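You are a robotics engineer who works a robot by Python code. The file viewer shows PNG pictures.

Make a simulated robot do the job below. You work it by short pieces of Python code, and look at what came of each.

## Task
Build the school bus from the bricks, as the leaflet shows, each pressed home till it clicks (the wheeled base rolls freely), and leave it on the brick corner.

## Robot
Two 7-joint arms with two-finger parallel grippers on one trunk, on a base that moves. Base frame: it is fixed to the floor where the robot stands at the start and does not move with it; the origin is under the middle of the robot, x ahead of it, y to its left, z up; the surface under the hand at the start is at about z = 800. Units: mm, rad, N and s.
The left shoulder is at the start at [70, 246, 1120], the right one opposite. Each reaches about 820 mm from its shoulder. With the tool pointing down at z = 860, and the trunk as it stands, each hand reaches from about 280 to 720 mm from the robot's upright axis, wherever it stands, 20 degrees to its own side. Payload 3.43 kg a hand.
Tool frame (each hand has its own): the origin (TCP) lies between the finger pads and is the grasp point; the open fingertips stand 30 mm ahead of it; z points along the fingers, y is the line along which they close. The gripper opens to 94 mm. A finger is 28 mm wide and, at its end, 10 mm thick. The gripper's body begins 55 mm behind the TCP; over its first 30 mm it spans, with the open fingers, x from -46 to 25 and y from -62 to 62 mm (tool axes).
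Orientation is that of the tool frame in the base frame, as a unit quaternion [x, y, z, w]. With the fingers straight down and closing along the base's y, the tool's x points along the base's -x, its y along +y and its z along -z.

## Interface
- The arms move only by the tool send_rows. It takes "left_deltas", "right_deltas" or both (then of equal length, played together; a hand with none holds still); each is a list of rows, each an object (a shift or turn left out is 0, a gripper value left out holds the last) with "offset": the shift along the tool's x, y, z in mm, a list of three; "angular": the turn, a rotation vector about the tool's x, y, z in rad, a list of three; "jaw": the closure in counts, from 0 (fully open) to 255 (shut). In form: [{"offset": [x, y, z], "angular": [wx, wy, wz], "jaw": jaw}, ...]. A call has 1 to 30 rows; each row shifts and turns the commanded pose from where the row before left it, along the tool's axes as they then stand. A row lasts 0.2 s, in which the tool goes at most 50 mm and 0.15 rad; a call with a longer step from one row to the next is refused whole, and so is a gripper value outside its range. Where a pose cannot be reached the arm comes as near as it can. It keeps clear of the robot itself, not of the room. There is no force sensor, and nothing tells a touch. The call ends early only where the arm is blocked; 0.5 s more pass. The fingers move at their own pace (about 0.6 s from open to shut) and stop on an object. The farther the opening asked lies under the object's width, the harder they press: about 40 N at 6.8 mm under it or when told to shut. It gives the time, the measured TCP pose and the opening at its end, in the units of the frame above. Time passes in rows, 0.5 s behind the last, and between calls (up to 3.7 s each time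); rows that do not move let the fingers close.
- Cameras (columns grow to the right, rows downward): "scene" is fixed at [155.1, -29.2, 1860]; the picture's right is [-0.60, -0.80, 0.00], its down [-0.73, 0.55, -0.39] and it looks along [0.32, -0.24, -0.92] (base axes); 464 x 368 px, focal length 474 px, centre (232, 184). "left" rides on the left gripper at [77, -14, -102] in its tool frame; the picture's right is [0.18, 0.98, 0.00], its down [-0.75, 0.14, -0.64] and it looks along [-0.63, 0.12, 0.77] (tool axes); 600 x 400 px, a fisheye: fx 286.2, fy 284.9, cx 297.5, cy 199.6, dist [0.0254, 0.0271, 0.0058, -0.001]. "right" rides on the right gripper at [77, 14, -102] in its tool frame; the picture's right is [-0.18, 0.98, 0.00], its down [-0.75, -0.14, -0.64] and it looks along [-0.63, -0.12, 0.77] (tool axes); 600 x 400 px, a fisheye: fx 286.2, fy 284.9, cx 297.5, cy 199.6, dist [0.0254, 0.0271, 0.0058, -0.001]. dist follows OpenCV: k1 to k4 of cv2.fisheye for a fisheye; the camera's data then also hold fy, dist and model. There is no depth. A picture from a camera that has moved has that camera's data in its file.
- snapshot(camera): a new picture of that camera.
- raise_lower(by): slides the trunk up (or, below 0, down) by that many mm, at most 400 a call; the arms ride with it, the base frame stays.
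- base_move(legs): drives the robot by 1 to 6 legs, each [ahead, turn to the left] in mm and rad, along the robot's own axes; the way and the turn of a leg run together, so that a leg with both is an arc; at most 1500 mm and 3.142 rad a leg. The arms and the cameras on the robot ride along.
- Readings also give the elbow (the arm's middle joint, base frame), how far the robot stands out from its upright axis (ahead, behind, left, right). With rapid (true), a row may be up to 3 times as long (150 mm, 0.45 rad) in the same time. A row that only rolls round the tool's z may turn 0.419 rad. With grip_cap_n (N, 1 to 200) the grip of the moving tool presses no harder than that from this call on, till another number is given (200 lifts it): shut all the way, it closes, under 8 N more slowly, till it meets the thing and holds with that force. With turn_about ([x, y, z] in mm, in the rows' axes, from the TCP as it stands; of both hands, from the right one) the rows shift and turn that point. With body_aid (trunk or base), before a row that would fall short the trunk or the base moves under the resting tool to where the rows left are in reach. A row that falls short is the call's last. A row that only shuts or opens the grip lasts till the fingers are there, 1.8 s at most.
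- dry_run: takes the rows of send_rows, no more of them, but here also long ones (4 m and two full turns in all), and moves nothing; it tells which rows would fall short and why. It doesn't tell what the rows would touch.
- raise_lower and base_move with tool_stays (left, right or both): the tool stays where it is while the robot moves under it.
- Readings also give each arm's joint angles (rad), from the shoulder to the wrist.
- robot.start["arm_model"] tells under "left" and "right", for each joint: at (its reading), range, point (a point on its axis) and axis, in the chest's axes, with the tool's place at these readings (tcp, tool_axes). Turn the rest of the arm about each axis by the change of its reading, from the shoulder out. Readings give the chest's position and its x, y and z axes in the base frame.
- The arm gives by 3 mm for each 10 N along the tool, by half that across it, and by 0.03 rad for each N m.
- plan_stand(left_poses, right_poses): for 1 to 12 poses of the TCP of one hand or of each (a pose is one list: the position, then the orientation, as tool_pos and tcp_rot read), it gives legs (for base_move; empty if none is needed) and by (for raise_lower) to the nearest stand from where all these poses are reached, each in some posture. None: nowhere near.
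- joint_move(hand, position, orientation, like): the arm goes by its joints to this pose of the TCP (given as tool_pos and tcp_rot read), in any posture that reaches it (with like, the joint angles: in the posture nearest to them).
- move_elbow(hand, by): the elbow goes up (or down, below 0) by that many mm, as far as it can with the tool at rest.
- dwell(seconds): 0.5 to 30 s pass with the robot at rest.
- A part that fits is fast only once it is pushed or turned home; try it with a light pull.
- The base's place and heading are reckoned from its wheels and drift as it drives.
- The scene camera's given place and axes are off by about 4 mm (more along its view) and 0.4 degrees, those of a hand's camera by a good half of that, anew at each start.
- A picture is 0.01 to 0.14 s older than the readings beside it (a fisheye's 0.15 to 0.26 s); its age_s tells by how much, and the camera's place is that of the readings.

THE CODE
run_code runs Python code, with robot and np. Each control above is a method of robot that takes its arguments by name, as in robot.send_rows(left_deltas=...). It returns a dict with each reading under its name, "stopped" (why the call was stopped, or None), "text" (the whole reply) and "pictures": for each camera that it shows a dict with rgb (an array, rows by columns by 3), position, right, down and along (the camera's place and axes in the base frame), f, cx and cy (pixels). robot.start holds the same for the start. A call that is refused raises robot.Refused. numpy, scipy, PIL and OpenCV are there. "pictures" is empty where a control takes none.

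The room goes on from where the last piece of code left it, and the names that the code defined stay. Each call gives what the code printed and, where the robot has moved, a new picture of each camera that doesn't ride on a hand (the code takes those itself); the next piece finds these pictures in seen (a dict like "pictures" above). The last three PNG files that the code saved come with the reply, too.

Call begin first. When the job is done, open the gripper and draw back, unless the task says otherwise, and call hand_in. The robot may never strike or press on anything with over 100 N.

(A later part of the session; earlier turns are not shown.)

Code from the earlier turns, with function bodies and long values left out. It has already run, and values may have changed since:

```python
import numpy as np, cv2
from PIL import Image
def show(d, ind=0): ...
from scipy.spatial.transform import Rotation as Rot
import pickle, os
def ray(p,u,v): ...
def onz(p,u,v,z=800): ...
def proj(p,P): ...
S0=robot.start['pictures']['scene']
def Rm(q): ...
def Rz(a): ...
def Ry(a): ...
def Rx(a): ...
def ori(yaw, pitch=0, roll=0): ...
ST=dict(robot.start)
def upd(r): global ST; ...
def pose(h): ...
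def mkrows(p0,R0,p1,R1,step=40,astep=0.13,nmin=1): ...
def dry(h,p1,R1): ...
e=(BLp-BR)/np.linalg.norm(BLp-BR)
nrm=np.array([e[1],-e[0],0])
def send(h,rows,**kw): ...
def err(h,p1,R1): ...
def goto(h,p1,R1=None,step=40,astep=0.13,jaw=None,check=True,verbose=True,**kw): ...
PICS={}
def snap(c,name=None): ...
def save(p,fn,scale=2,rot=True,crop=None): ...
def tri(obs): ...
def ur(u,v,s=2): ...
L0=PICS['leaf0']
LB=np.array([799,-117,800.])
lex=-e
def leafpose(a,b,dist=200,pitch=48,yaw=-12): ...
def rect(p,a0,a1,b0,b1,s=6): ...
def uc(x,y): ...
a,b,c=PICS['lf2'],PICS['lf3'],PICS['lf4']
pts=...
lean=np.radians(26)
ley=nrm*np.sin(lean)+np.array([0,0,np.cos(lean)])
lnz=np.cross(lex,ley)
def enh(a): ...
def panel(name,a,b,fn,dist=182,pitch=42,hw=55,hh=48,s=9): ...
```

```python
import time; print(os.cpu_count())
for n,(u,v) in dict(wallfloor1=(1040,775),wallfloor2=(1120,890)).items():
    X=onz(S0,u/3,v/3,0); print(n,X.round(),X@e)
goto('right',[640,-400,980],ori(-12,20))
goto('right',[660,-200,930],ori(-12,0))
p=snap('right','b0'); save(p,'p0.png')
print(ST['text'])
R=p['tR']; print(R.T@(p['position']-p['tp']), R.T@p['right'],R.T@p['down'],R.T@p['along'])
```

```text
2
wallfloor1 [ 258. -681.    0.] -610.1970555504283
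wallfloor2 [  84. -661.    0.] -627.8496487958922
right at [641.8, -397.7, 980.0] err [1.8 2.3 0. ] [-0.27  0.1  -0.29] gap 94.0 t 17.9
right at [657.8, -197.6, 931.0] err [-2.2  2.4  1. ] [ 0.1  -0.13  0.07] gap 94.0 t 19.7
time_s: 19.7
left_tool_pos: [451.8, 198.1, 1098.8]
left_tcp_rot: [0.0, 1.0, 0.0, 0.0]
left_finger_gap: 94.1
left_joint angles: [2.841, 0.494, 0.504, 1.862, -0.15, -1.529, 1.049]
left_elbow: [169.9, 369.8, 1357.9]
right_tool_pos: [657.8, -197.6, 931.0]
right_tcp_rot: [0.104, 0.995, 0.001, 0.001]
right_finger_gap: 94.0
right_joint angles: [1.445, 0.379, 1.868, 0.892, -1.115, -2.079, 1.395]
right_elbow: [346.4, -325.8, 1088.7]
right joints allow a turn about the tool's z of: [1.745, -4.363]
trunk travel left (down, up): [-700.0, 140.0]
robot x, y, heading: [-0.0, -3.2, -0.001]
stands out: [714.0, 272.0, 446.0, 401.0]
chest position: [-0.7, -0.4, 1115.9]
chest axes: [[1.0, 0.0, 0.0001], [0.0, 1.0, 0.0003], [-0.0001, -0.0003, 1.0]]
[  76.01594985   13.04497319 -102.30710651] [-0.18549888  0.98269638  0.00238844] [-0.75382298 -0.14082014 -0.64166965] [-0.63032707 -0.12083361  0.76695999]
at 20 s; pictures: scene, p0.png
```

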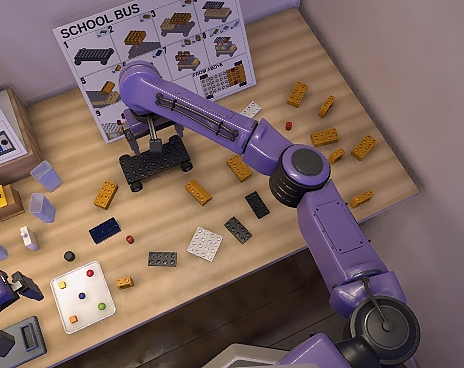

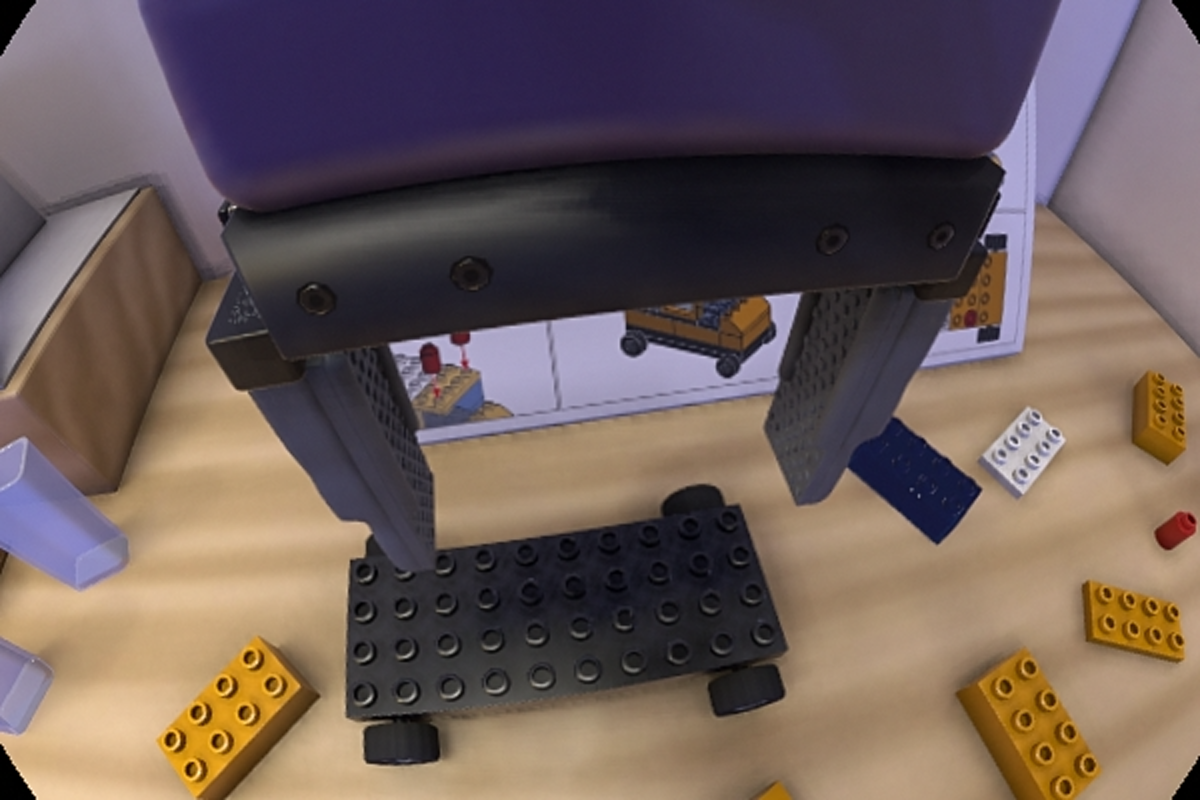

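```python
for i in range(3):
    send('right',[{'offset':[0,0,0]}]); print(ST['right_tool_pos'],ST['right_tcp_rot'],ST['chest position'],ST['time_s'])
goto('left',[420,200,1050],ori(-80,0))
goto('left',[400,200,1050],ori(-150,0))
p=snap('left','self'); save(p,'p0.png')
print(p['position'],p['along'])
```

```text
[658.2, -197.1, 930.7] [0.103, 0.995, 0.001, 0.002] [0.6, 1.1, 1116.1] 20.1
[658.0, -197.7, 930.7] [0.103, 0.995, 0.001, 0.002] [0.4, 0.6, 1116.1] 20.3
[658.1, -197.4, 930.7] [0.103, 0.995, 0.001, 0.002] [0.5, 0.9, 1116.1] 20.6
left at [417.4, 202.3, 1052.0] err [-2.6  2.3  2. ] [-0.16 -0.01  0.14] gap 94.1 t 23.6
left at [400.2, 201.2, 1050.3] err [0.2 1.2 0.3] [ 0.11  0.03 -0.2 ] gap 94.1 t 26.0
[ 459.6  251.8 1152.2] [-0.4896 -0.4149 -0.7669]
at 26 s; pictures: scene, p0.png
```

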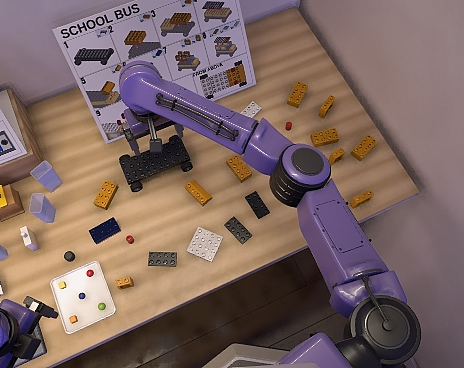

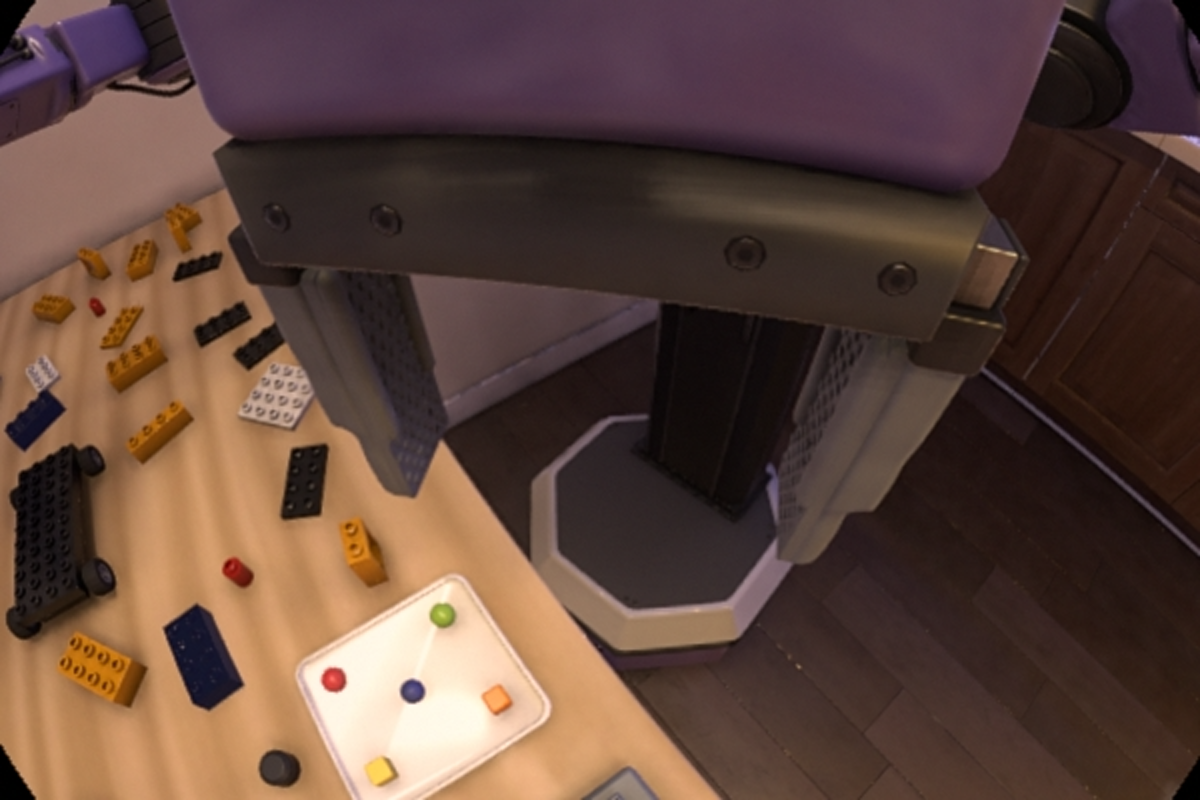

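```python
goto('left',[400,250,1080],ori(-70,0))
goto('left',[380,280,1100],ori(0,0))
goto('right',[480,-260,1000],ori(-12,0))
r=upd(robot.base_move(legs=[[110,0]])); print(r['text'])
```

```text
left at [401.3, 251.0, 1078.6] err [ 1.3  1.  -1.4] [-0.13 -0.19 -0.05] gap 94.1 t 28.7
left at [380.7, 279.0, 1101.3] err [ 0.7 -1.   1.3] [0.11 0.11 0.23] gap 94.1 t 31.2
right at [480.1, -263.2, 1000.2] err [ 0.1 -3.2  0.2] [0.   0.   0.18] gap 94.0 t 33.0
time_s: 34.6
left_tool_pos: [489.8, 279.1, 1100.4]
left_tcp_rot: [-0.002, 1.0, 0.001, -0.001]
left_finger_gap: 94.1
left_joint angles: [2.709, 1.183, 0.88, 2.135, -0.321, -2.124, 1.576]
left_elbow: [251.3, 504.6, 1228.7]
right_tool_pos: [591.1, -262.1, 1000.2]
right_tcp_rot: [0.103, 0.995, -0.001, -0.002]
right_finger_gap: 94.0
right_joint angles: [1.518, 1.054, 1.831, 1.881, -0.724, -2.239, 1.84]
right_elbow: [350.3, -480.9, 1119.1]
trunk travel left (down, up): [-699.0, 141.0]
robot x, y, heading: [106.1, 0.5, 0.005]
stands out: [536.0, 272.0, 582.0, 556.0]
chest position: [110.8, 0.2, 1118.5]
chest axes: [[1.0, 0.0022, -0.0015], [-0.0022, 1.0, 0.0], [0.0015, 0.0, 1.0]]
at 35 s; pictures: scene
```

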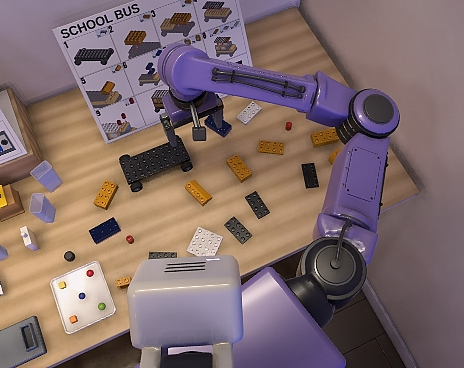

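```python
def settle(t=0.6): upd(robot.dwell(seconds=t))
def look(h,pos,R,name,**kw):
    goto(h,pos,R,**kw); settle(); return snap(h,name)
views=[([560,-300,900],ori(-12)),([580,-330,870],ori(-12)),([560,-330,880],ori(30)),([540,-320,880],ori(75)),([600,-260,900],ori(80)),([680,-200,900],ori(78)),([690,-200,890],ori(30)),([700,-200,885],ori(-12))]
for i,(t,R) in enumerate(views):
    p=look('right',t,R,f'c{i}'); print(ST['right_tool_pos'],ST['right_elbow'],ST['right_joint angles'])
save(PICS['c1'],'p0.png');save(PICS['c5'],'p1.png');save(PICS['c7'],'p2.png')
```

```text
right at [558.8, -299.5, 899.8] err [-1.2  0.5 -0.2] [0.02 0.23 0.18] gap 94.0 t 35.8
[558.8, -299.5, 900.0] [301.0, -509.4, 1090.1] [1.246, 1.239, 1.843, 2.019, -1.051, -1.932, 1.6]
right at [579.6, -328.9, 868.4] err [-0.4  1.1 -1.6] [-0.01 -0.11 -0.17] gap 94.0 t 37.3
[579.7, -328.7, 868.4] [298.4, -505.7, 1084.5] [1.197, 1.237, 1.822, 1.902, -1.145, -1.826, 1.443]
right at [560.6, -330.0, 881.8] err [0.6 0.  1.8] [ 0.17 -0.19  0.13] gap 94.0 t 39.6
[560.8, -330.1, 881.8] [280.0, -515.0, 1085.0] [1.152, 1.3, 1.887, 1.988, -1.119, -1.852, 0.74]
right at [538.8, -320.6, 878.0] err [-1.2 -0.6 -2. ] [-0.02 -0.16  0.05] gap 94.0 t 42.1
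[538.8, -320.7, 878.0] [270.1, -521.0, 1088.6] [1.196, 1.342, 1.841, 2.079, -1.105, -1.85, 0.007]
right at [602.4, -259.4, 901.3] err [2.4 0.6 1.3] [-0.13  0.34 -0.14] gap 94.0 t 43.8
[602.0, -259.6, 901.3] [348.3, -476.9, 1083.4] [1.323, 1.035, 1.789, 1.854, -1.04, -1.97, 0.056]
right at [677.9, -199.7, 900.9] err [-2.1  0.3  0.9] [-0.23  0.11  0.55] gap 94.0 t 45.8
[677.9, -198.9, 899.4] [418.6, -405.8, 1075.4] [1.358, 0.691, 1.792, 1.478, -1.075, -2.014, 0.063]
right at [690.5, -199.9, 890.8] err [0.5 0.1 0.8] [ 0.11  0.03 -0.34] gap 94.0 t 48.3
[690.7, -199.9, 890.6] [420.6, -402.5, 1083.5] [1.393, 0.672, 1.709, 1.412, -1.091, -1.918, 0.833]
right at [699.6, -201.8, 885.0] err [-0.4 -1.8  0. ] [ 0.01  0.11 -0.17] gap 94.0 t 50.6
[699.5, -201.7, 884.9] [424.5, -397.0, 1090.1] [1.452, 0.648, 1.613, 1.356, -1.072, -1.845, 1.504]
at 51 s; pictures: scene, p0.png, p1.png, p2.png
```

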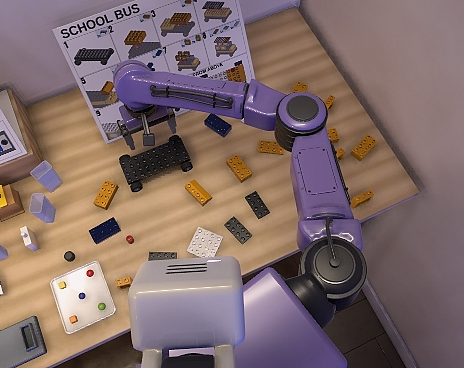

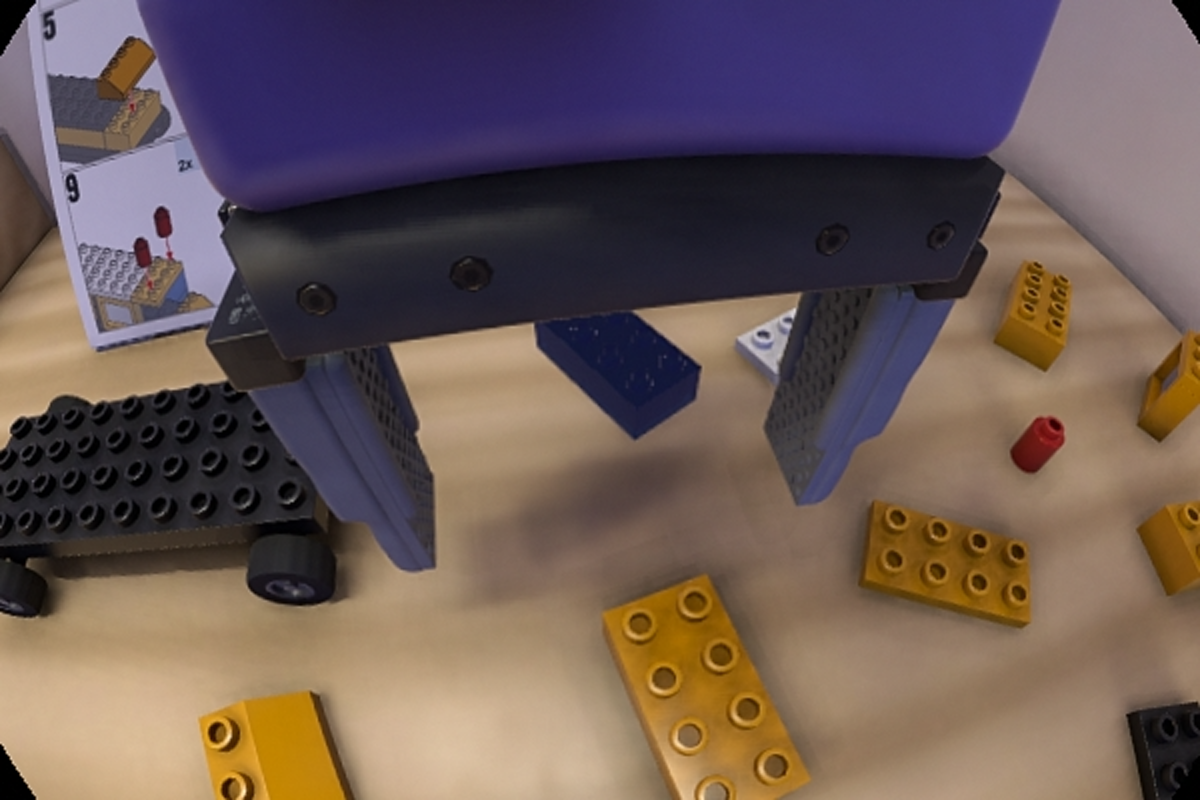

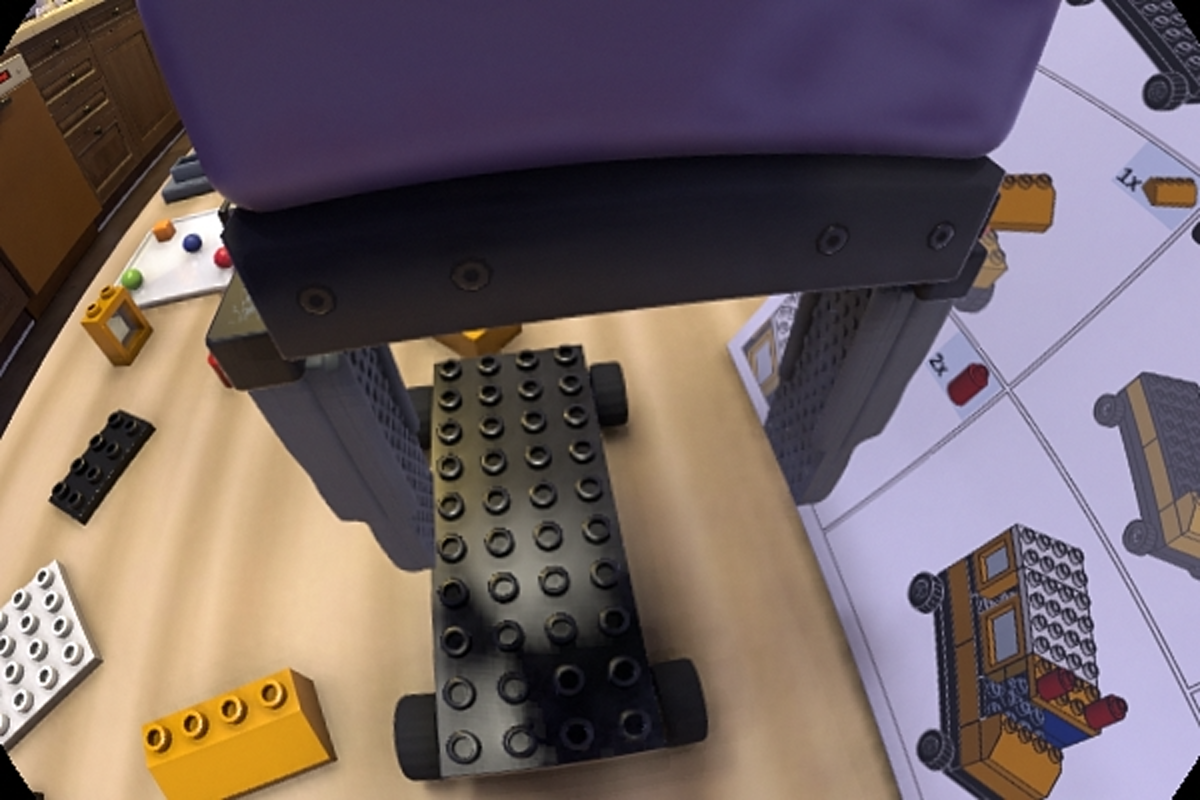

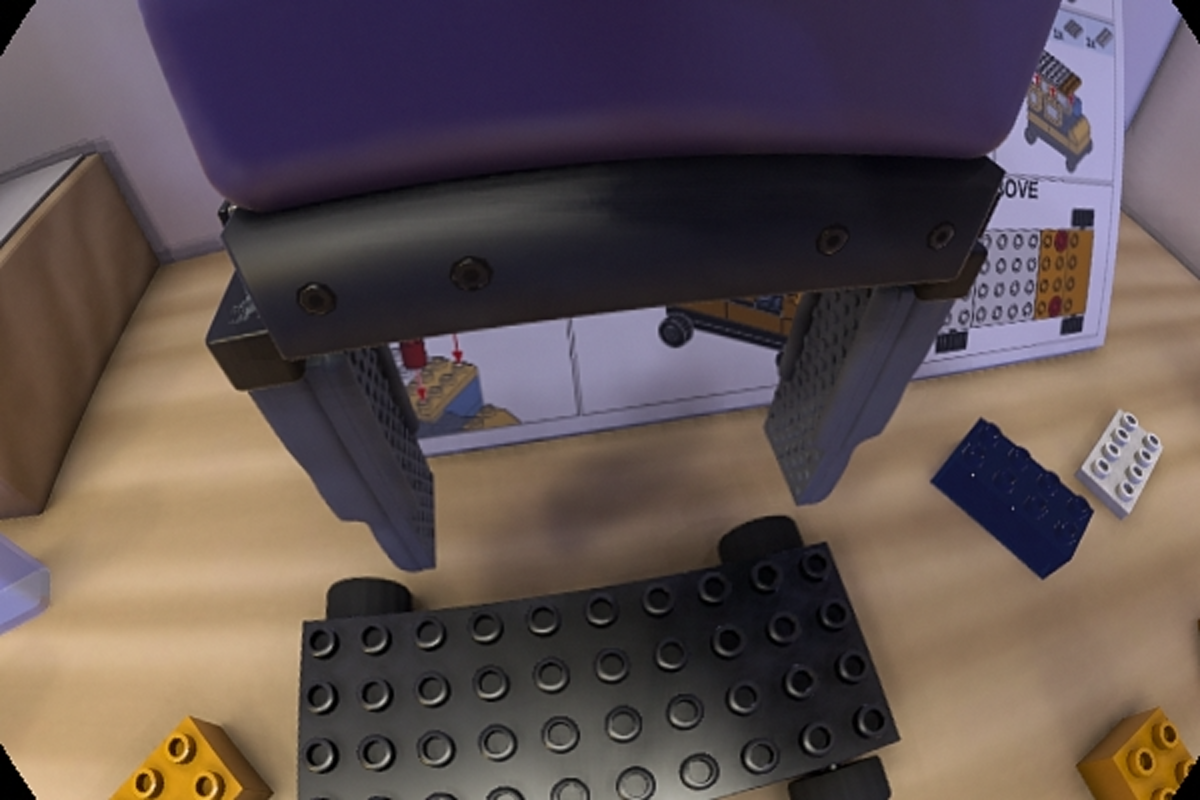

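```python
save(PICS['c0'],'p0.png');save(PICS['c3'],'p1.png');save(PICS['c4'],'p2.png')
for n in ['c0','c1','c2','c3','c4','c5','c6','c7']:
    p=PICS[n]; M=np.stack([p['right'],p['down'],p['along']],1)
    print(n,(p['tR'].T@(p['position']-p['tp'])).round(2),np.degrees(Rot.from_matrix(p['tR'].T@M).as_rotvec()).round(2),p['age_s'])
```

```text
c0 [  74.75   12.9  -101.15] [-29.05 -34.77  96.18] 0.167
c1 [  76.31   12.77 -101.65] [-29.07 -34.78  96.16] 0.176
c2 [  77.71   13.25 -100.54] [-28.88 -35.05  96.05] 0.165
c3 [  78.45   12.28 -102.76] [-29.09 -34.83  95.93] 0.187
c4 [  77.5    12.79 -102.58] [-28.98 -34.73  96.03] 0.178
c5 [  75.75   12.2  -103.26] [-28.96 -34.95  96.12] 0.186
c6 [  77.53   13.   -101.31] [-28.89 -34.95  96.15] 0.157
c7 [ 75.92  14.58 -99.85] [-29.05 -34.87  96.07] 0.179
at 51 s; pictures: p0.png, p1.png, p2.png
```

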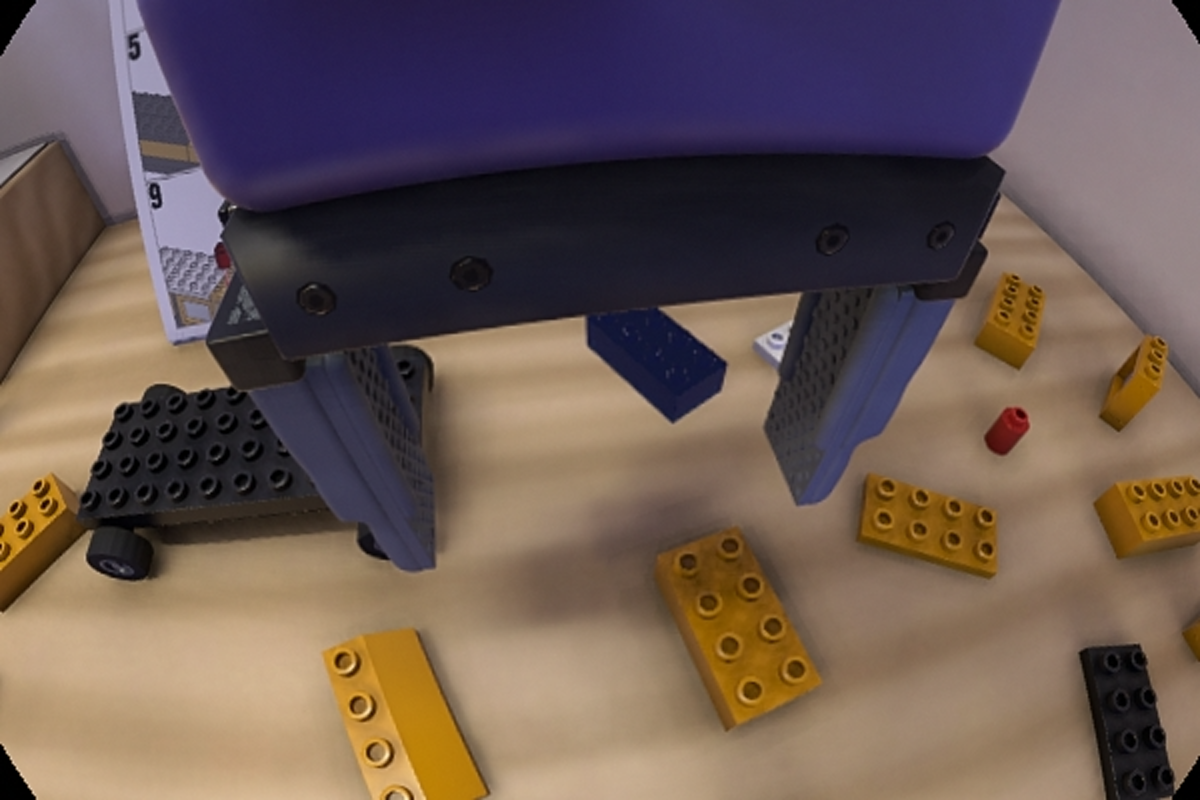

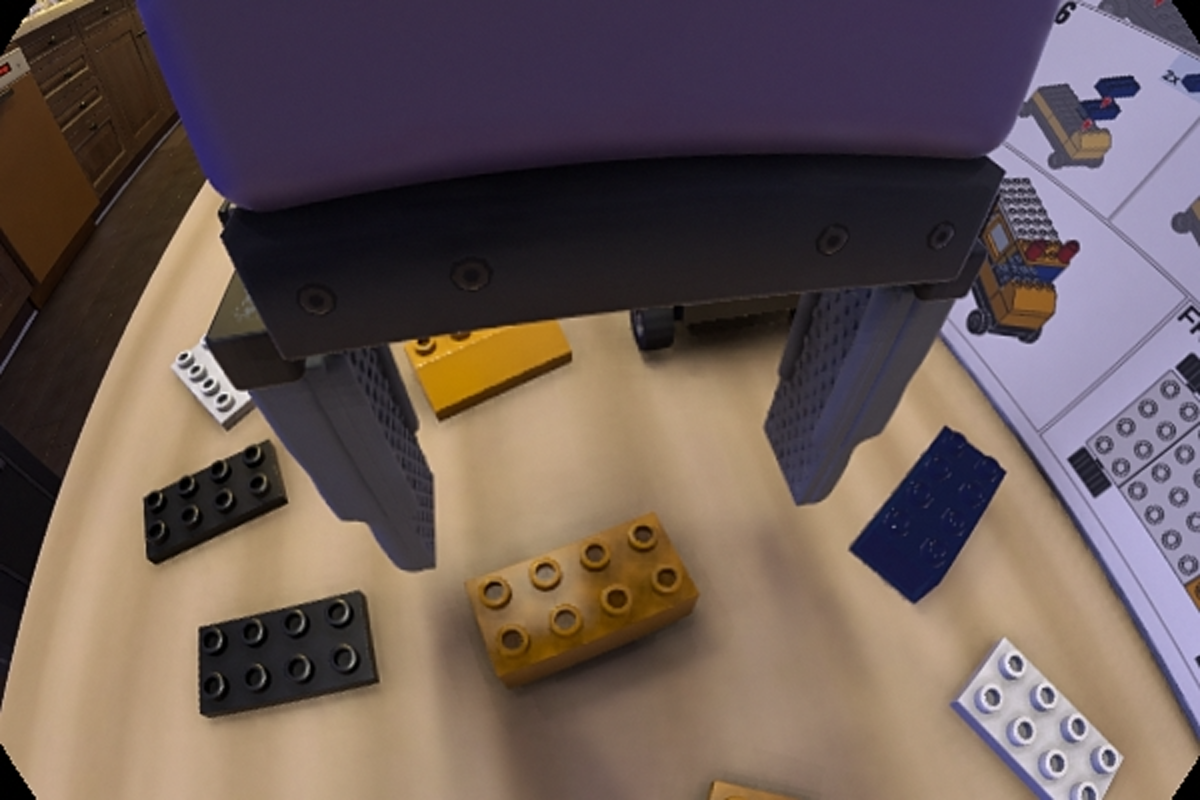

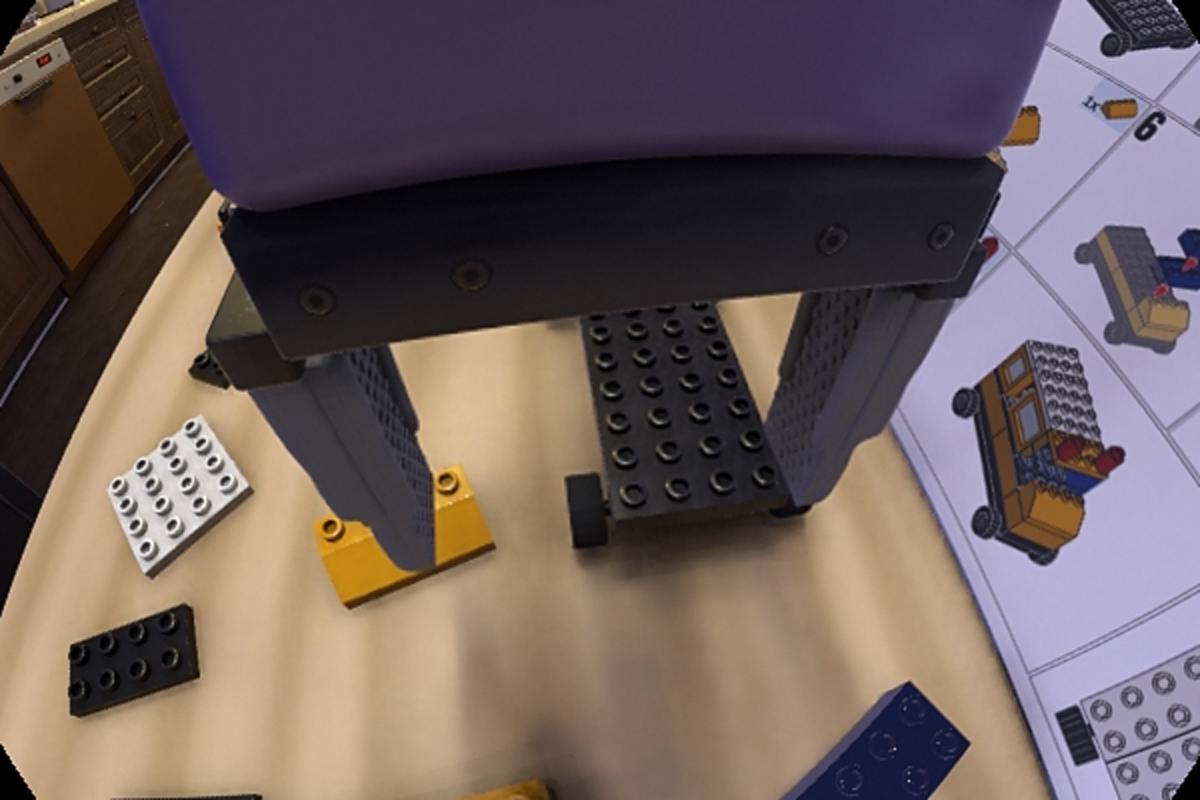

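```python
from scipy import ndimage as ndi
from scipy.optimize import minimize, least_squares
D=dict(P=16.0,HB=19.2,HP=6.4,RO=4.8,RI=3.2,HS=4.0,G=0.1,BT=6.4)
class Model:
    def __init__(s): s.polys=[]; s.studs=[]; s.edges=[]; s.cyls=[]; s.circ=[]
    def prism(s,prof,y0,y1,edges=True):
        # convex profile in (x,z), counter-clockwise, extruded along y
        prof=np.array(prof,float); n=len(prof); N=[[0,-1,0],[0,1,0]]; d=[-y0,y1]
        for i in range(n):
            a,b=prof[i],prof[(i+1)%n]; t=b-a; nn=np.array([t[1],0,-t[0]]); nn/=np.linalg.norm(nn)
            N.append(nn); d.append(nn@[a[0],0,a[1]])
            if edges:
                for y in (y0,y1): s.edges.append((np.array([a[0],y,a[1]]),np.array([b[0],y,b[1]])))
                s.edges.append((np.array([a[0],y0,a[1]]),np.array([a[0],y1,a[1]])))
        s.polys.append((np.array(N,float),np.array(d,float)))
    def box(s,x0,x1,y0,y1,z0,z1,edges=True): s.prism([(x0,z0),(x1,z0),(x1,z1),(x0,z1)],y0,y1,edges)
    def add(s,m,R=np.eye(3),t=np.zeros(3),edges=True):
        t=np.array(t,float)
        for N,d in m.polys: s.polys.append((N@R.T,d+(N@R.T)@t))
        for c in m.studs:
            (s.studs if edges else s.cyls).append(R@c+t if edges else (R@c+t,D['RO'],D['HS']))
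        for c,r,h in m.cyls: s.cyls.append((R@c+t,r,h))
        if edges:
            for a,b in m.edges: s.edges.append((R@a+t,R@b+t))
            for c,r in m.circ: s.circ.append((R@c+t,r))
        return s
def part(kind):
    # origin: centre of the underside; long side along x (slope: long side along x, studs on the +y row)
    m=Model(); P=D['P']; g=D['G']
    if kind=='round':
        r=P/2-g; m.cyls.append((np.zeros(3),r,D['HB'])); m.circ+= [(np.array([0,0,D['HB']]),r),(np.zeros(3),r)]; m.studs.append(np.array([0,0,D['HB']])); return m
    nx,ny,h={'brick':(4,2,D['HB']),'plate':(4,2,D['HP']),'plate44':(4,4,D['HP']),'win3':(3,1,2*D['HB']),'win2':(2,1,2*D['HB']),'slope':(4,2,D['HB']),'base':(10,4,D['BT'])}[kind]
    X=nx*P/2-g; Y=ny*P/2-g
    if kind=='slope':
        q=Model(); q.prism([(-Y,0),(Y,0),(Y,h),(D.get('SX',0),h),(-Y,D.get('SL',4.0))],-X,X); m.add(q,Rz(90))
    elif kind=='base': m.box(-X,X,-Y,Y,-h,0); h=0
    else: m.box(-X,X,-Y,Y,0,h)
    for i in range(nx):
        for j in range(ny):
            if kind=='slope' and j==0: continue
            m.studs.append(np.array([(i-(nx-1)/2)*P,(j-(ny-1)/2)*P,h]))
    return m
def samples(m,ds=1.2,nc=20):
    Ps=[];Ts=[];K=[];Cs=[]
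    for a,b in m.edges:
        L=np.linalg.norm(b-a); n=max(2,int((L-1.5)/ds)); f=(0.75+(np.arange(n)+0.5)/n*(L-1.5))/L
        Ps.append(a+f[:,None]*(b-a)); Ts.append(np.tile((b-a)/L,(n,1))); K+= [0]*n; Cs.append(np.zeros((n,3)))
    def ring(c,r,z,k,n):
        an=(np.arange(n)+0.5)*2*np.pi/n; cs=np.stack([np.cos(an),np.sin(an),0*an],1)
        Ps.append(c+r*cs+[0,0,z]); Ts.append(np.stack([-cs[:,1],cs[:,0],0*an],1)); K.extend([k]*n); Cs.append(np.tile(c,(n,1)))
    for c in m.studs:
        ring(c,D['RO'],D['HS'],1,nc); ring(c,D['RI'],D['HS'],2,int(nc*.7)); ring(c,D['RO'],0.02,3,nc)
    for c,r in m.circ: ring(c,r+0.01,0,0,36)
    return np.concatenate(Ps),np.concatenate(Ts),np.array(K),np.concatenate(Cs)
def occluded(m,P,C,eps=0.25):
    # m, P, C in the same frame; cylinders along z
    V=C-P; L=np.linalg.norm(V,axis=1); V=V/L[:,None]; occ=np.zeros(len(P),bool)
    for N,d in m.polys:
        num=d[None]-0.03-P@N.T; den=V@N.T
        with np.errstate(divide='ignore',invalid='ignore'): t=num/den
        t0=np.max(np.where(den<0,t,-1e9),1); t1=np.min(np.where(den>0,t,1e9),1)
        occ|=(np.minimum(t1,L)>np.maximum(t0,0)+0.02)&(t1>0.05)
    for c,r,h in list(m.cyls)+[(c,D['RO'],D['HS']) for c in m.studs]:
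        q=P-c; a=V[:,0]**2+V[:,1]**2+1e-12; b=q[:,0]*V[:,0]+q[:,1]*V[:,1]; cc=q[:,0]**2+q[:,1]**2-(r-0.03)**2
        disc=b*b-a*cc; sq=np.sqrt(np.maximum(disc,0)); ta=(-b-sq)/a; tb=(-b+sq)/a
        za=(0-q[:,2])/V[:,2]; zb=(h-0.03-q[:,2])/V[:,2]
        t0=np.maximum(np.maximum(ta,np.minimum(za,zb)),0); t1=np.minimum(tb,np.maximum(za,zb))
        occ|=(disc>0)&(t1>t0+0.02)
    return occ
def camM(p): return np.stack([p['right'],p['down'],p['along']],1)
def ortho(M):
    U,_,Vt=np.linalg.svd(M); return U@Vt
def pc(p,Q):
    r=np.hypot(Q[:,0],Q[:,1]); th=np.arctan2(r,Q[:,2]); k=p['dist']; t2=th*th
    s=th*(1+t2*(k[0]+t2*(k[1]+t2*(k[2]+t2*k[3]))))/np.maximum(r,1e-9)
    return np.stack([p['cx']+p['f']*Q[:,0]*s,p['cy']+p['fy']*Q[:,1]*s],1)
def grads(p,sig):
    key=('g',sig)
    if key not in p:
        a=np.sqrt(p['rgb'].astype(np.float32)+6)*16
        gx=np.stack([ndi.gaussian_filter(a[...,c],sig,order=(0,1)) for c in range(3)],-1)
        gy=np.stack([ndi.gaussian_filter(a[...,c],sig,order=(1,0)) for c in range(3)],-1)
        G=np.concatenate([gx,gy],-1)*sig**0.5
        p[key]=cv2.resize(G[...,:3],None,fx=2,fy=2,interpolation=cv2.INTER_CUBIC).astype(np.float16),cv2.resize(G[...,3:],None,fx=2,fy=2,interpolation=cv2.INTER_CUBIC).astype(np.float16)
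    return p[key]
def bil(A,uv):
    u=np.clip(uv[:,0]*2+0.5,0,A.shape[1]-1.001); v=np.clip(uv[:,1]*2+0.5,0,A.shape[0]-1.001)
    i=v.astype(int); j=u.astype(int); a=(u-j)[:,None]; b=(v-i)[:,None]
    return (A[i,j]*(1-a)+A[i,j+1]*a)*(1-b)+(A[i+1,j]*(1-a)+A[i+1,j+1]*a)*b
def overlay(p,uvs,fn,scale=5,box=None,pad=25,raw=False):
    al=np.concatenate(uvs)
    if box is None: box=[int(max(0,al[:,0].min()-pad)),int(max(0,al[:,1].min()-pad)),int(min(600,al[:,0].max()+pad)),int(min(400,al[:,1].max()+pad))]
    scale=min(scale,1400/(box[2]-box[0]),1100/(box[3]-box[1]))
    a=p['rgb'][box[1]:box[3],box[0]:box[2]]; a=(255*(a/255.)**0.7).astype(np.uint8)
    a=cv2.resize(a,None,fx=scale,fy=scale,interpolation=cv2.INTER_CUBIC)
    cols=[(0,255,0),(255,0,255),(0,255,255),(255,0,0)]
    if not raw:
      for k,uv in enumerate(uvs):
        for u,v in uv: cv2.circle(a,(int(round(((u-box[0]+0.5)*scale-0.5)*16)),int(round(((v-box[1]+0.5)*scale-0.5)*16))),14,cols[k%4],-1,cv2.LINE_AA,4)
    a=np.ascontiguousarray(a[::-1,::-1])
    if fn: Image.fromarray(a).save(fn)
    return a
g=lambda n,x,y:(PICS[n],*ur(x,y))
print('brick studs'); 
s1=tri([g('c0',687,563),g('c1',638,625),g('c3',643,535)]); s2=tri([g('c0',749,692),g('c1',714,793),g('c3',494,591)]); s3=tri([g('c0',730,545),g('c1',694,603),g('c3',666,577)]); print(s1,s2,s3,np.linalg.norm(s1[0]-s2[0]),sep='\n')
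print('base corners')
b1=tri([g('c7',303,621),g('c5',582,346),g('b0',351,560)]);b2=tri([g('c7',827,543),g('c5',668,745),g('b0',738,504)]);b3=tri([g('c7',899,740),g('c5',441,777),g('c4',613,520)]);print(b1,b2,b3,np.linalg.norm(b1[0]-b2[0]),np.linalg.norm(b3[0]-b2[0]),sep='\n')
```

```text
brick studs
(array([ 549.50518678, -326.93352868,  820.38080169]), [array([ 0.7, -0.1]), array([0.5, 3.8]), array([ 3.2, -1.5])])
(array([ 501.16071444, -324.98755946,  820.75154849]), [array([0.5, 0.3]), array([1. , 3.4]), array([ 3.3, -1.1])])
(array([ 548.6157104 , -343.08656674,  822.22011742]), [array([ 0.6, -0.3]), array([0.5, 4. ]), array([ 3.3, -1.6])])
48.38504164599518
base corners
(array([ 705.62185786, -106.84539817,  828.97798776]), [array([-0.5,  3.3]), array([ 2.2, -2. ]), array([1.8, 0.4])])
(array([ 670.7958229 , -263.39828267,  829.24690908]), [array([1.8, 3.8]), array([ 4.5, -3.9]), array([1.5, 0.1])])
(array([ 609.33562505, -248.69881147,  829.88166379]), [array([1.9, 4.1]), array([ 1.8, -0.6]), array([ 2.1, -0.2])])
160.3799572066413
63.19678224588698
at 51 s; pictures: none, as the robot has not moved
```

```python
def polymask(polys):
    m=np.zeros((400,600),np.uint8)
    for poly in polys: cv2.fillPoly(m,[np.array([ur(x,y) for x,y in poly]).round().astype(np.int32)],1)
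    return m
yy,xx=np.mgrid[:400,:600]; BORDER=((np.hypot(xx-297.5,yy-199.6)>335)|(xx<3)|(xx>596)|(yy<3)|(yy>396)).astype(np.uint8)
OPENR=polymask([[(135,-5),(1065,-5),(1005,170),(990,260),(975,300),(955,305),(915,390),(885,440),(862,450),(830,505),(795,510),(760,430),(795,298),(395,350),(422,425),(440,475),(440,575),(400,575),(365,528),(335,522),(245,395),(228,390),(202,340),(230,275),(215,215)]])
def gmask(p):
    if 'mask' not in p: p['mask']=cv2.dilate(OPENR,np.ones((5,5),np.uint8))|BORDER
    return p['mask']
def vis(p,m,R,t,occ=(),smp=None):
    # R,t: object in camera frame. occ: list of (model,R,t) in camera frame
    P,T,K,Cs=smp if smp is not None else samples(m)
    ok=~occluded(m,P,-R.T@t)
    Q=P@R.T+t
    for mo,Ro,to in occ: ok&=~occluded(mo,(Q-to)@Ro,-Ro.T@to)
    uv=pc(p,Q); ui=np.clip(uv.round().astype(int),[0,0],[599,399])
    ok&=(gmask(p)[ui[:,1],ui[:,0]]==0)&(Q[:,2]>0)
    return P[ok],T[ok],K[ok]
def nrm2(p,Q,Tq):
    uv=pc(p,Q); d=pc(p,Q+0.1*Tq)-uv; L=np.linalg.norm(d,axis=1); d/=L[:,None]+1e-9
    return uv,np.stack([-d[:,1],d[:,0]],1),L*10
def score(p,uv,n,sig,s0=4.0):
    GX,GY=grads(p,sig); gn=bil(GX,uv)*n[:,:1]+bil(GY,uv)*n[:,1:]
    return np.log1p((gn**2).mean(1)/s0**2)
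def w2c(p,Rw,tw):
    M=ortho(camM(p)); return M.T@Rw, M.T@(np.asarray(tw)-p['position'])
def c2w(p,R,t):
    M=ortho(camM(p)); return M@R, M@t+p['position']
def fit(p,m,R0,t0,sd=(3,3,3,0.3,0.3,3),occ=(),sigs=(2.0,1.2,0.7),A=None,Rp=None,tp=None,lam=2.0,grid=0):
    # pose of m in the camera frame; prior about (Rp,tp) with sd in mm and degrees along the axes A (columns, camera frame)
    if A is None: A=ortho(camM(p)).T
    if Rp is None: Rp,tp=R0,t0
    sd=np.array(sd,float); smp=samples(m)
    x=np.r_[A.T@(t0-tp),np.degrees(A.T@Rot.from_matrix(R0@Rp.T).as_rotvec())]
    def po(x): return Rot.from_rotvec(A@np.radians(x[3:])).as_matrix()@Rp,tp+A@x[:3]
    sc=np.minimum(sd,1.0)
    for it,sig in enumerate(sigs):
        R,t=po(x); P,T,K=vis(p,m,R,t,occ,smp)
        if len(P)<15: return None
        if sig>1.5 and (K==0).sum()>20: 
            k=K!=2; P,T,K=P[k],T[k],K[k]
        uv,n,L=nrm2(p,P@R.T+t,T@R.T); w=np.minimum(L/1.5,1)*np.where(K==0,1.0,0.7)
        def f(y):
            x=y*sc; R,t=po(x); return -(w*score(p,pc(p,P@R.T+t),n,sig)).sum()+lam*0.5*((x/sd)**2).sum()
        if grid and it==0:
            c=[(f((x+np.array([a,b,0,0,0,0]))/sc),a,b) for a in np.arange(-grid,grid+.1,1.0) for b in np.arange(-grid,grid+.1,1.0)]
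            _,a,b=min(c); x=x+np.array([a,b,0,0,0,0])
        r=minimize(f,x/sc,method='BFGS',options=dict(eps=0.02,maxiter=40,gtol=0.05,xrtol=1e-3)); x=r.x*sc
        # central-difference Newton polish
    y=x/sc
    for k in range(3):
        h=0.08; I=np.eye(6)*h; f0=f(y); gq=np.array([(f(y+I[i])-f(y-I[i]))/(2*h) for i in range(6)])
        # Gauss-Newton style curvature from the image geometry
        J=np.stack([((pc(p,P@po((y+I[i])*sc)[0].T+po((y+I[i])*sc)[1])-pc(p,P@po(y*sc)[0].T+po(y*sc)[1]))*n).sum(1)/h for i in range(6)],1)
        H=J.T@(J*w[:,None])*0.5+lam*np.diag((sc/sd)**2); st=-np.linalg.solve(H,gq)
        al=min([2,1,0.5,0.25,0],key=lambda a:f(y+a*st)); y=y+al*st
    x=y*sc; R,t=po(x); uv=pc(p,P@R.T+t)
    return dict(R=R,t=t,x=x,uv=uv,n=len(P),q=float((w*score(p,uv,n,sig)).sum()/w.sum()),H=H/np.outer(sc,sc),A=A)
def eul(R): return Rot.from_matrix(R).as_euler('xyz',degrees=True)
base=part('base'); bc=(b1[0]+b3[0])/2; bd=b2[0]-b1[0]; byaw=np.degrees(np.arctan2(bd[1],bd[0])); print(bc,byaw)
t_=time.time()
for i,n in enumerate(['c7','c5','c1','c0','c4','c6','b0']):
    p=PICS[n]; F=fit(p,base,*w2c(p,Rz(byaw),bc),sd=(3,3,3,1,1,1),grid=3); Rw,tw=c2w(p,F['R'],F['t'])
    print(n,tw.round(2),eul(Rw).round(2),F['n'],round(F['q'],2))
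    if i<3: overlay(p,[F['uv']],f'p{i}.png')
print(time.time()-t_)
```

```text
[ 657.47874146 -177.77210482  829.42982577] -102.54153861831878
c7 [ 654.86 -177.73  830.39] [  -0.43    0.2  -102.44] 1820 2.45
c5 [ 659.26 -177.55  831.69] [  -0.21    0.38 -102.5 ] 2085 2.65
c1 [ 654.34 -178.22  832.61] [ 7.0000e-02  2.1000e-01 -1.0252e+02] 1687 2.51
c0 [ 652.95 -181.29  835.71] [-8.0000e-02 -6.8000e-01 -1.0292e+02] 1342 2.19
c4 [ 659.32 -178.22  831.2 ] [   0.15    0.52 -102.46] 1339 2.33
c6 [ 656.1  -179.09  831.83] [  -0.48    0.17 -102.41] 1629 2.35
b0 [ 655.9  -179.47  831.54] [-5.1000e-01  4.0000e-02 -1.0248e+02] 2188 1.97
20.313575506210327
at 51 s; pictures: p0.png, p1.png, p2.png
```

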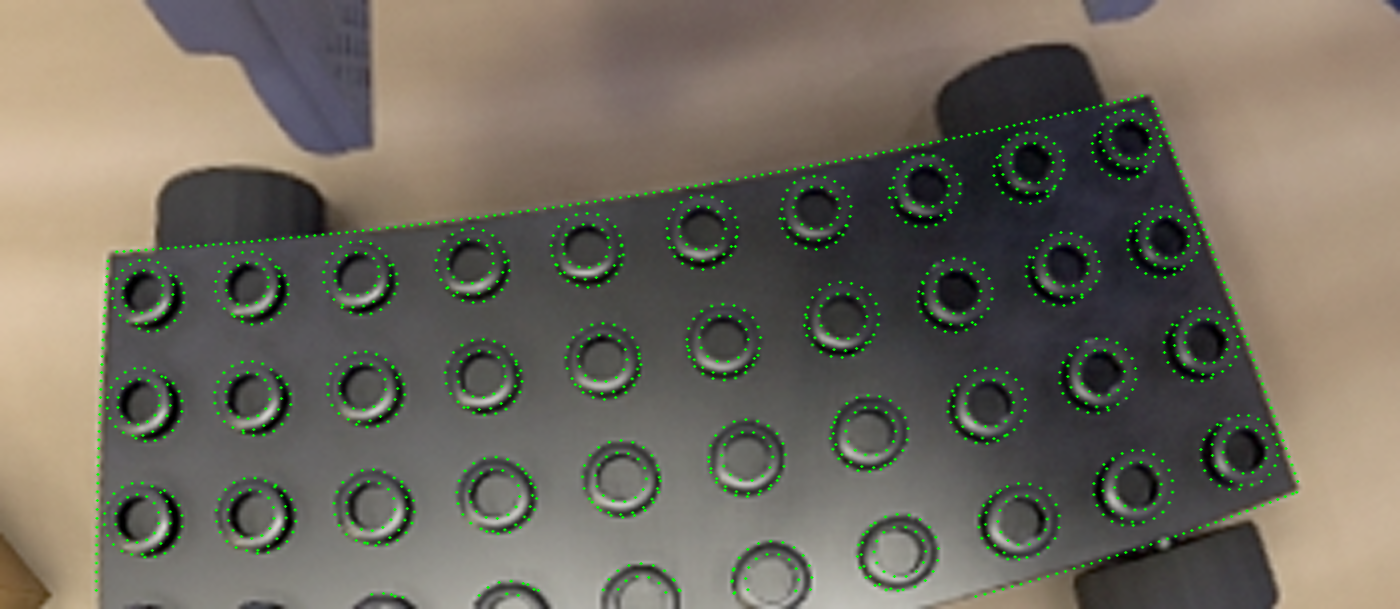

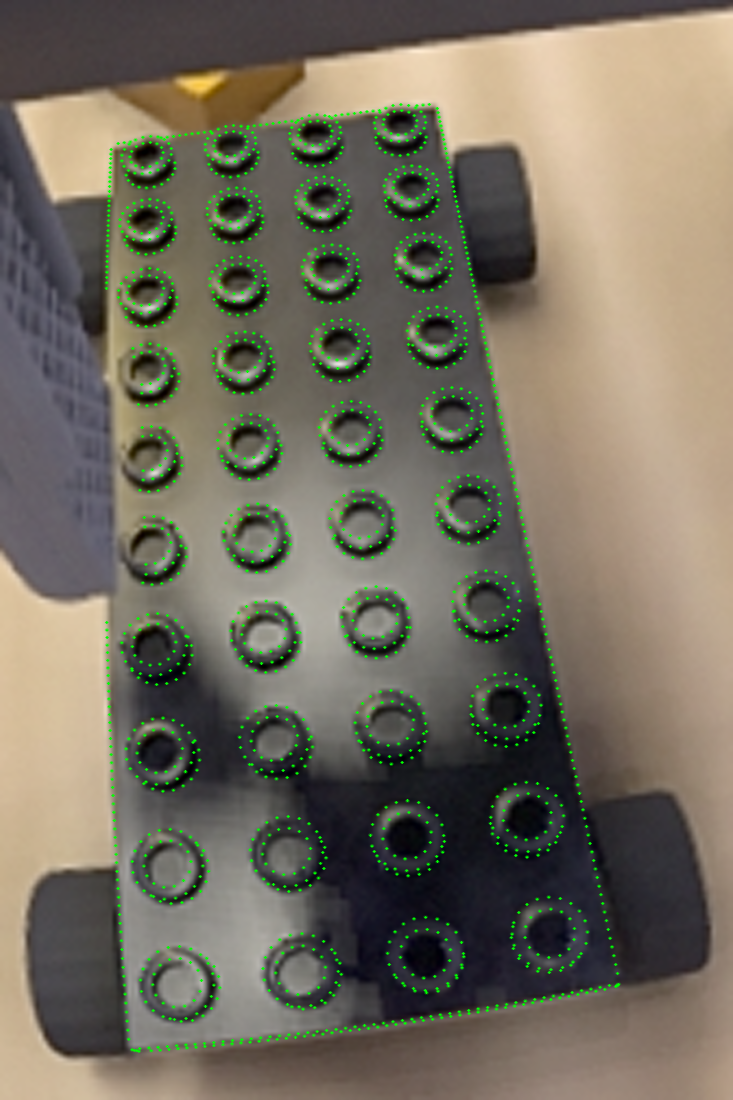

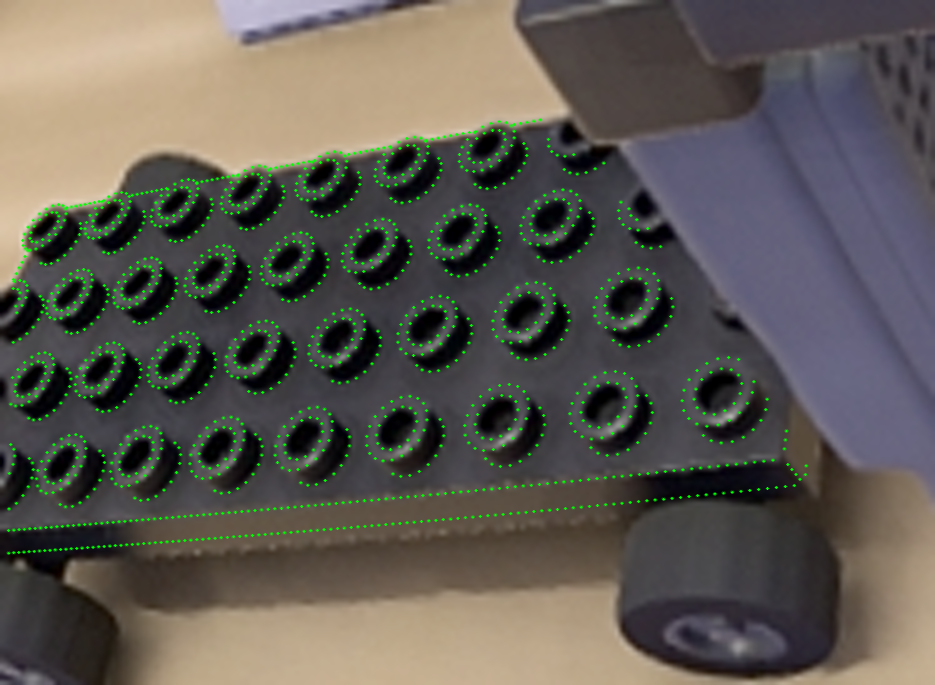

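```python
for p in PICS.values():
    for k in [k for k in p if isinstance(k,tuple)]: del p[k]
views=[([690,-180,900],ori(-12)),([670,-170,910],ori(-55)),([655,-200,905],ori(-100)),([640,-160,930],ori(-102,10)),([680,-180,920],ori(-60,-12)),([690,-140,915],ori(-12,-12)),([650,-220,930],ori(-12,15)),
       ([660,-170,915],ori(40,-12)),([655,-130,900],ori(78)),([640,-150,925],ori(78,12)),([640,-160,920],ori(110,0)),([600,-60,900],ori(60)),([540,-60,890],ori(10)),([480,-130,885],ori(-12)),([470,-240,885],ori(-12)),([450,-330,890],ori(-50)),([560,-400,890],ori(-60))]
for i,(t,R) in enumerate(views):
    try: p=look('right',t,R,f'd{i}'); print('   ',ST['right_elbow'],ST['right_joint angles'])
    except RuntimeError: pass
save(PICS['d12'],'p0.png');save(PICS['d14'],'p1.png');save(PICS['d16'],'p2.png')
```

```text
right at [688.9, -179.1, 899.5] err [-1.1  0.9 -0.5] [ 0.    0.   -0.06] gap 94.0 t 52.0
    [427.7, -393.8, 1100.2] [1.496, 0.634, 1.59, 1.408, -1.035, -1.862, 1.58]
right at [670.9, -168.8, 910.6] err [0.9 1.2 0.6] [-0.21 -0.15 -0.28] gap 94.0 t 54.3
    [427.2, -398.4, 1124.1] [1.593, 0.658, 1.473, 1.504, -0.99, -1.798, 2.37]
right at [654.1, -200.7, 903.5] err [-0.9 -0.7 -1.5] [ 0.16 -0.01 -0.14] gap 94.0 t 56.9
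    [406.8, -416.1, 1174.3] [1.859, 0.723, 1.117, 1.607, -0.899, -1.557, 3.012]
right at [641.8, -161.2, 930.3] err [ 1.8 -1.2  0.3] [ 0.21  0.04 -0.31] gap 94.0 t 58.7
    [416.2, -327.0, 1265.6] [2.197, 0.349, 0.71, 1.581, -0.583, -1.428, 3.021]
right at [678.8, -179.8, 920.2] err [-1.2  0.2  0.2] [ 0.07 -0.13  0.41] gap 94.0 t 61.2
    [422.6, -376.2, 1209.7] [1.998, 0.543, 0.862, 1.377, -0.464, -1.417, 1.983]
right at [691.1, -141.0, 914.3] err [ 1.1 -1.  -0.7] [ 0.32 -0.03 -0.27] gap 94.0 t 63.8
    [455.5, -325.5, 1179.6] [1.841, 0.363, 1.031, 1.138, -0.454, -1.723, 1.358]
right at [649.3, -218.6, 930.4] err [-0.7  1.4  0.4] [-0.14  0.22  0.05] gap 94.0 t 65.8
    [379.0, -435.7, 1221.3] [2.114, 0.794, 0.899, 1.854, -1.154, -1.323, 1.559]
right at [660.4, -170.1, 915.1] err [ 0.4 -0.1  0.1] [0.23 0.08 0.45] gap 94.0 t 68.6
    [442.8, -356.5, 1189.4] [1.878, 0.471, 1.056, 1.377, -0.642, -1.785, 0.632]
right at [655.3, -131.7, 900.3] err [ 0.3 -1.7  0.3] [-0.18 -0.14 -0.02] gap 94.0 t 71.1
    [436.8, -375.3, 1159.6] [1.749, 0.564, 1.246, 1.539, -0.932, -1.614, 0.056]
right at [639.2, -148.2, 924.5] err [-0.8  1.8 -0.5] [0.16 0.   0.17] gap 94.0 t 72.7
    [403.0, -430.8, 1155.9] [1.754, 0.785, 1.316, 1.709, -0.932, -1.475, -0.056]
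right at [638.7, -161.2, 920.1] err [-1.3 -1.2  0.1] [ 0.23  0.12 -0.37] gap 94.0 t 74.9
    [420.6, -407.5, 1152.8] [1.73, 0.702, 1.339, 1.655, -0.932, -1.717, -0.454]
right at [599.5, -59.2, 901.2] err [-0.5  0.8  1.2] [-0.21  0.14  0.16] gap 94.0 t 77.5
    [444.9, -343.4, 1179.9] [1.84, 0.436, 1.176, 1.682, -0.906, -1.52, 0.559]
right at [541.2, -60.1, 888.6] err [ 1.2 -0.1 -1.4] [-0.09 -0.24 -0.37] gap 94.0 t 80.2
    [434.2, -346.6, 1218.1] [1.998, 0.442, 1.011, 1.925, -0.941, -1.314, 1.511]
right at [480.7, -128.7, 881.7] err [ 0.7  1.3 -3.3] [0.24 0.09 0.07] gap 94.0 t 82.1
    [391.6, -407.6, 1237.3] [2.175, 0.667, 0.826, 2.25, -1.049, -1.208, 1.897]
right at [469.3, -240.1, 886.9] err [-0.7 -0.1  1.9] [ 0.08 -0.35  0.07] gap 94.0 t 83.9
    [293.1, -498.6, 1201.5] [2.363, 1.129, 0.595, 2.374, -1.121, -1.407, 1.693]
right at [450.7, -331.3, 891.5] err [ 0.7 -1.3  1.5] [0.3  0.11 0.05] gap 94.0 t 86.3
    [181.0, -533.6, 1069.5] [2.613, 1.775, 0.428, 2.393, -1.11, -1.988, 2.25]
right at [560.6, -399.9, 890.7] err [0.6 0.1 0.7] [-0.06 -0.1   0.25] gap 94.0 t 88.3
    [263.9, -518.6, 1175.5] [2.485, 1.276, 0.428, 1.908, -0.997, -1.492, 1.95]
at 89 s; pictures: scene, p0.png, p1.png, p2.png
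```

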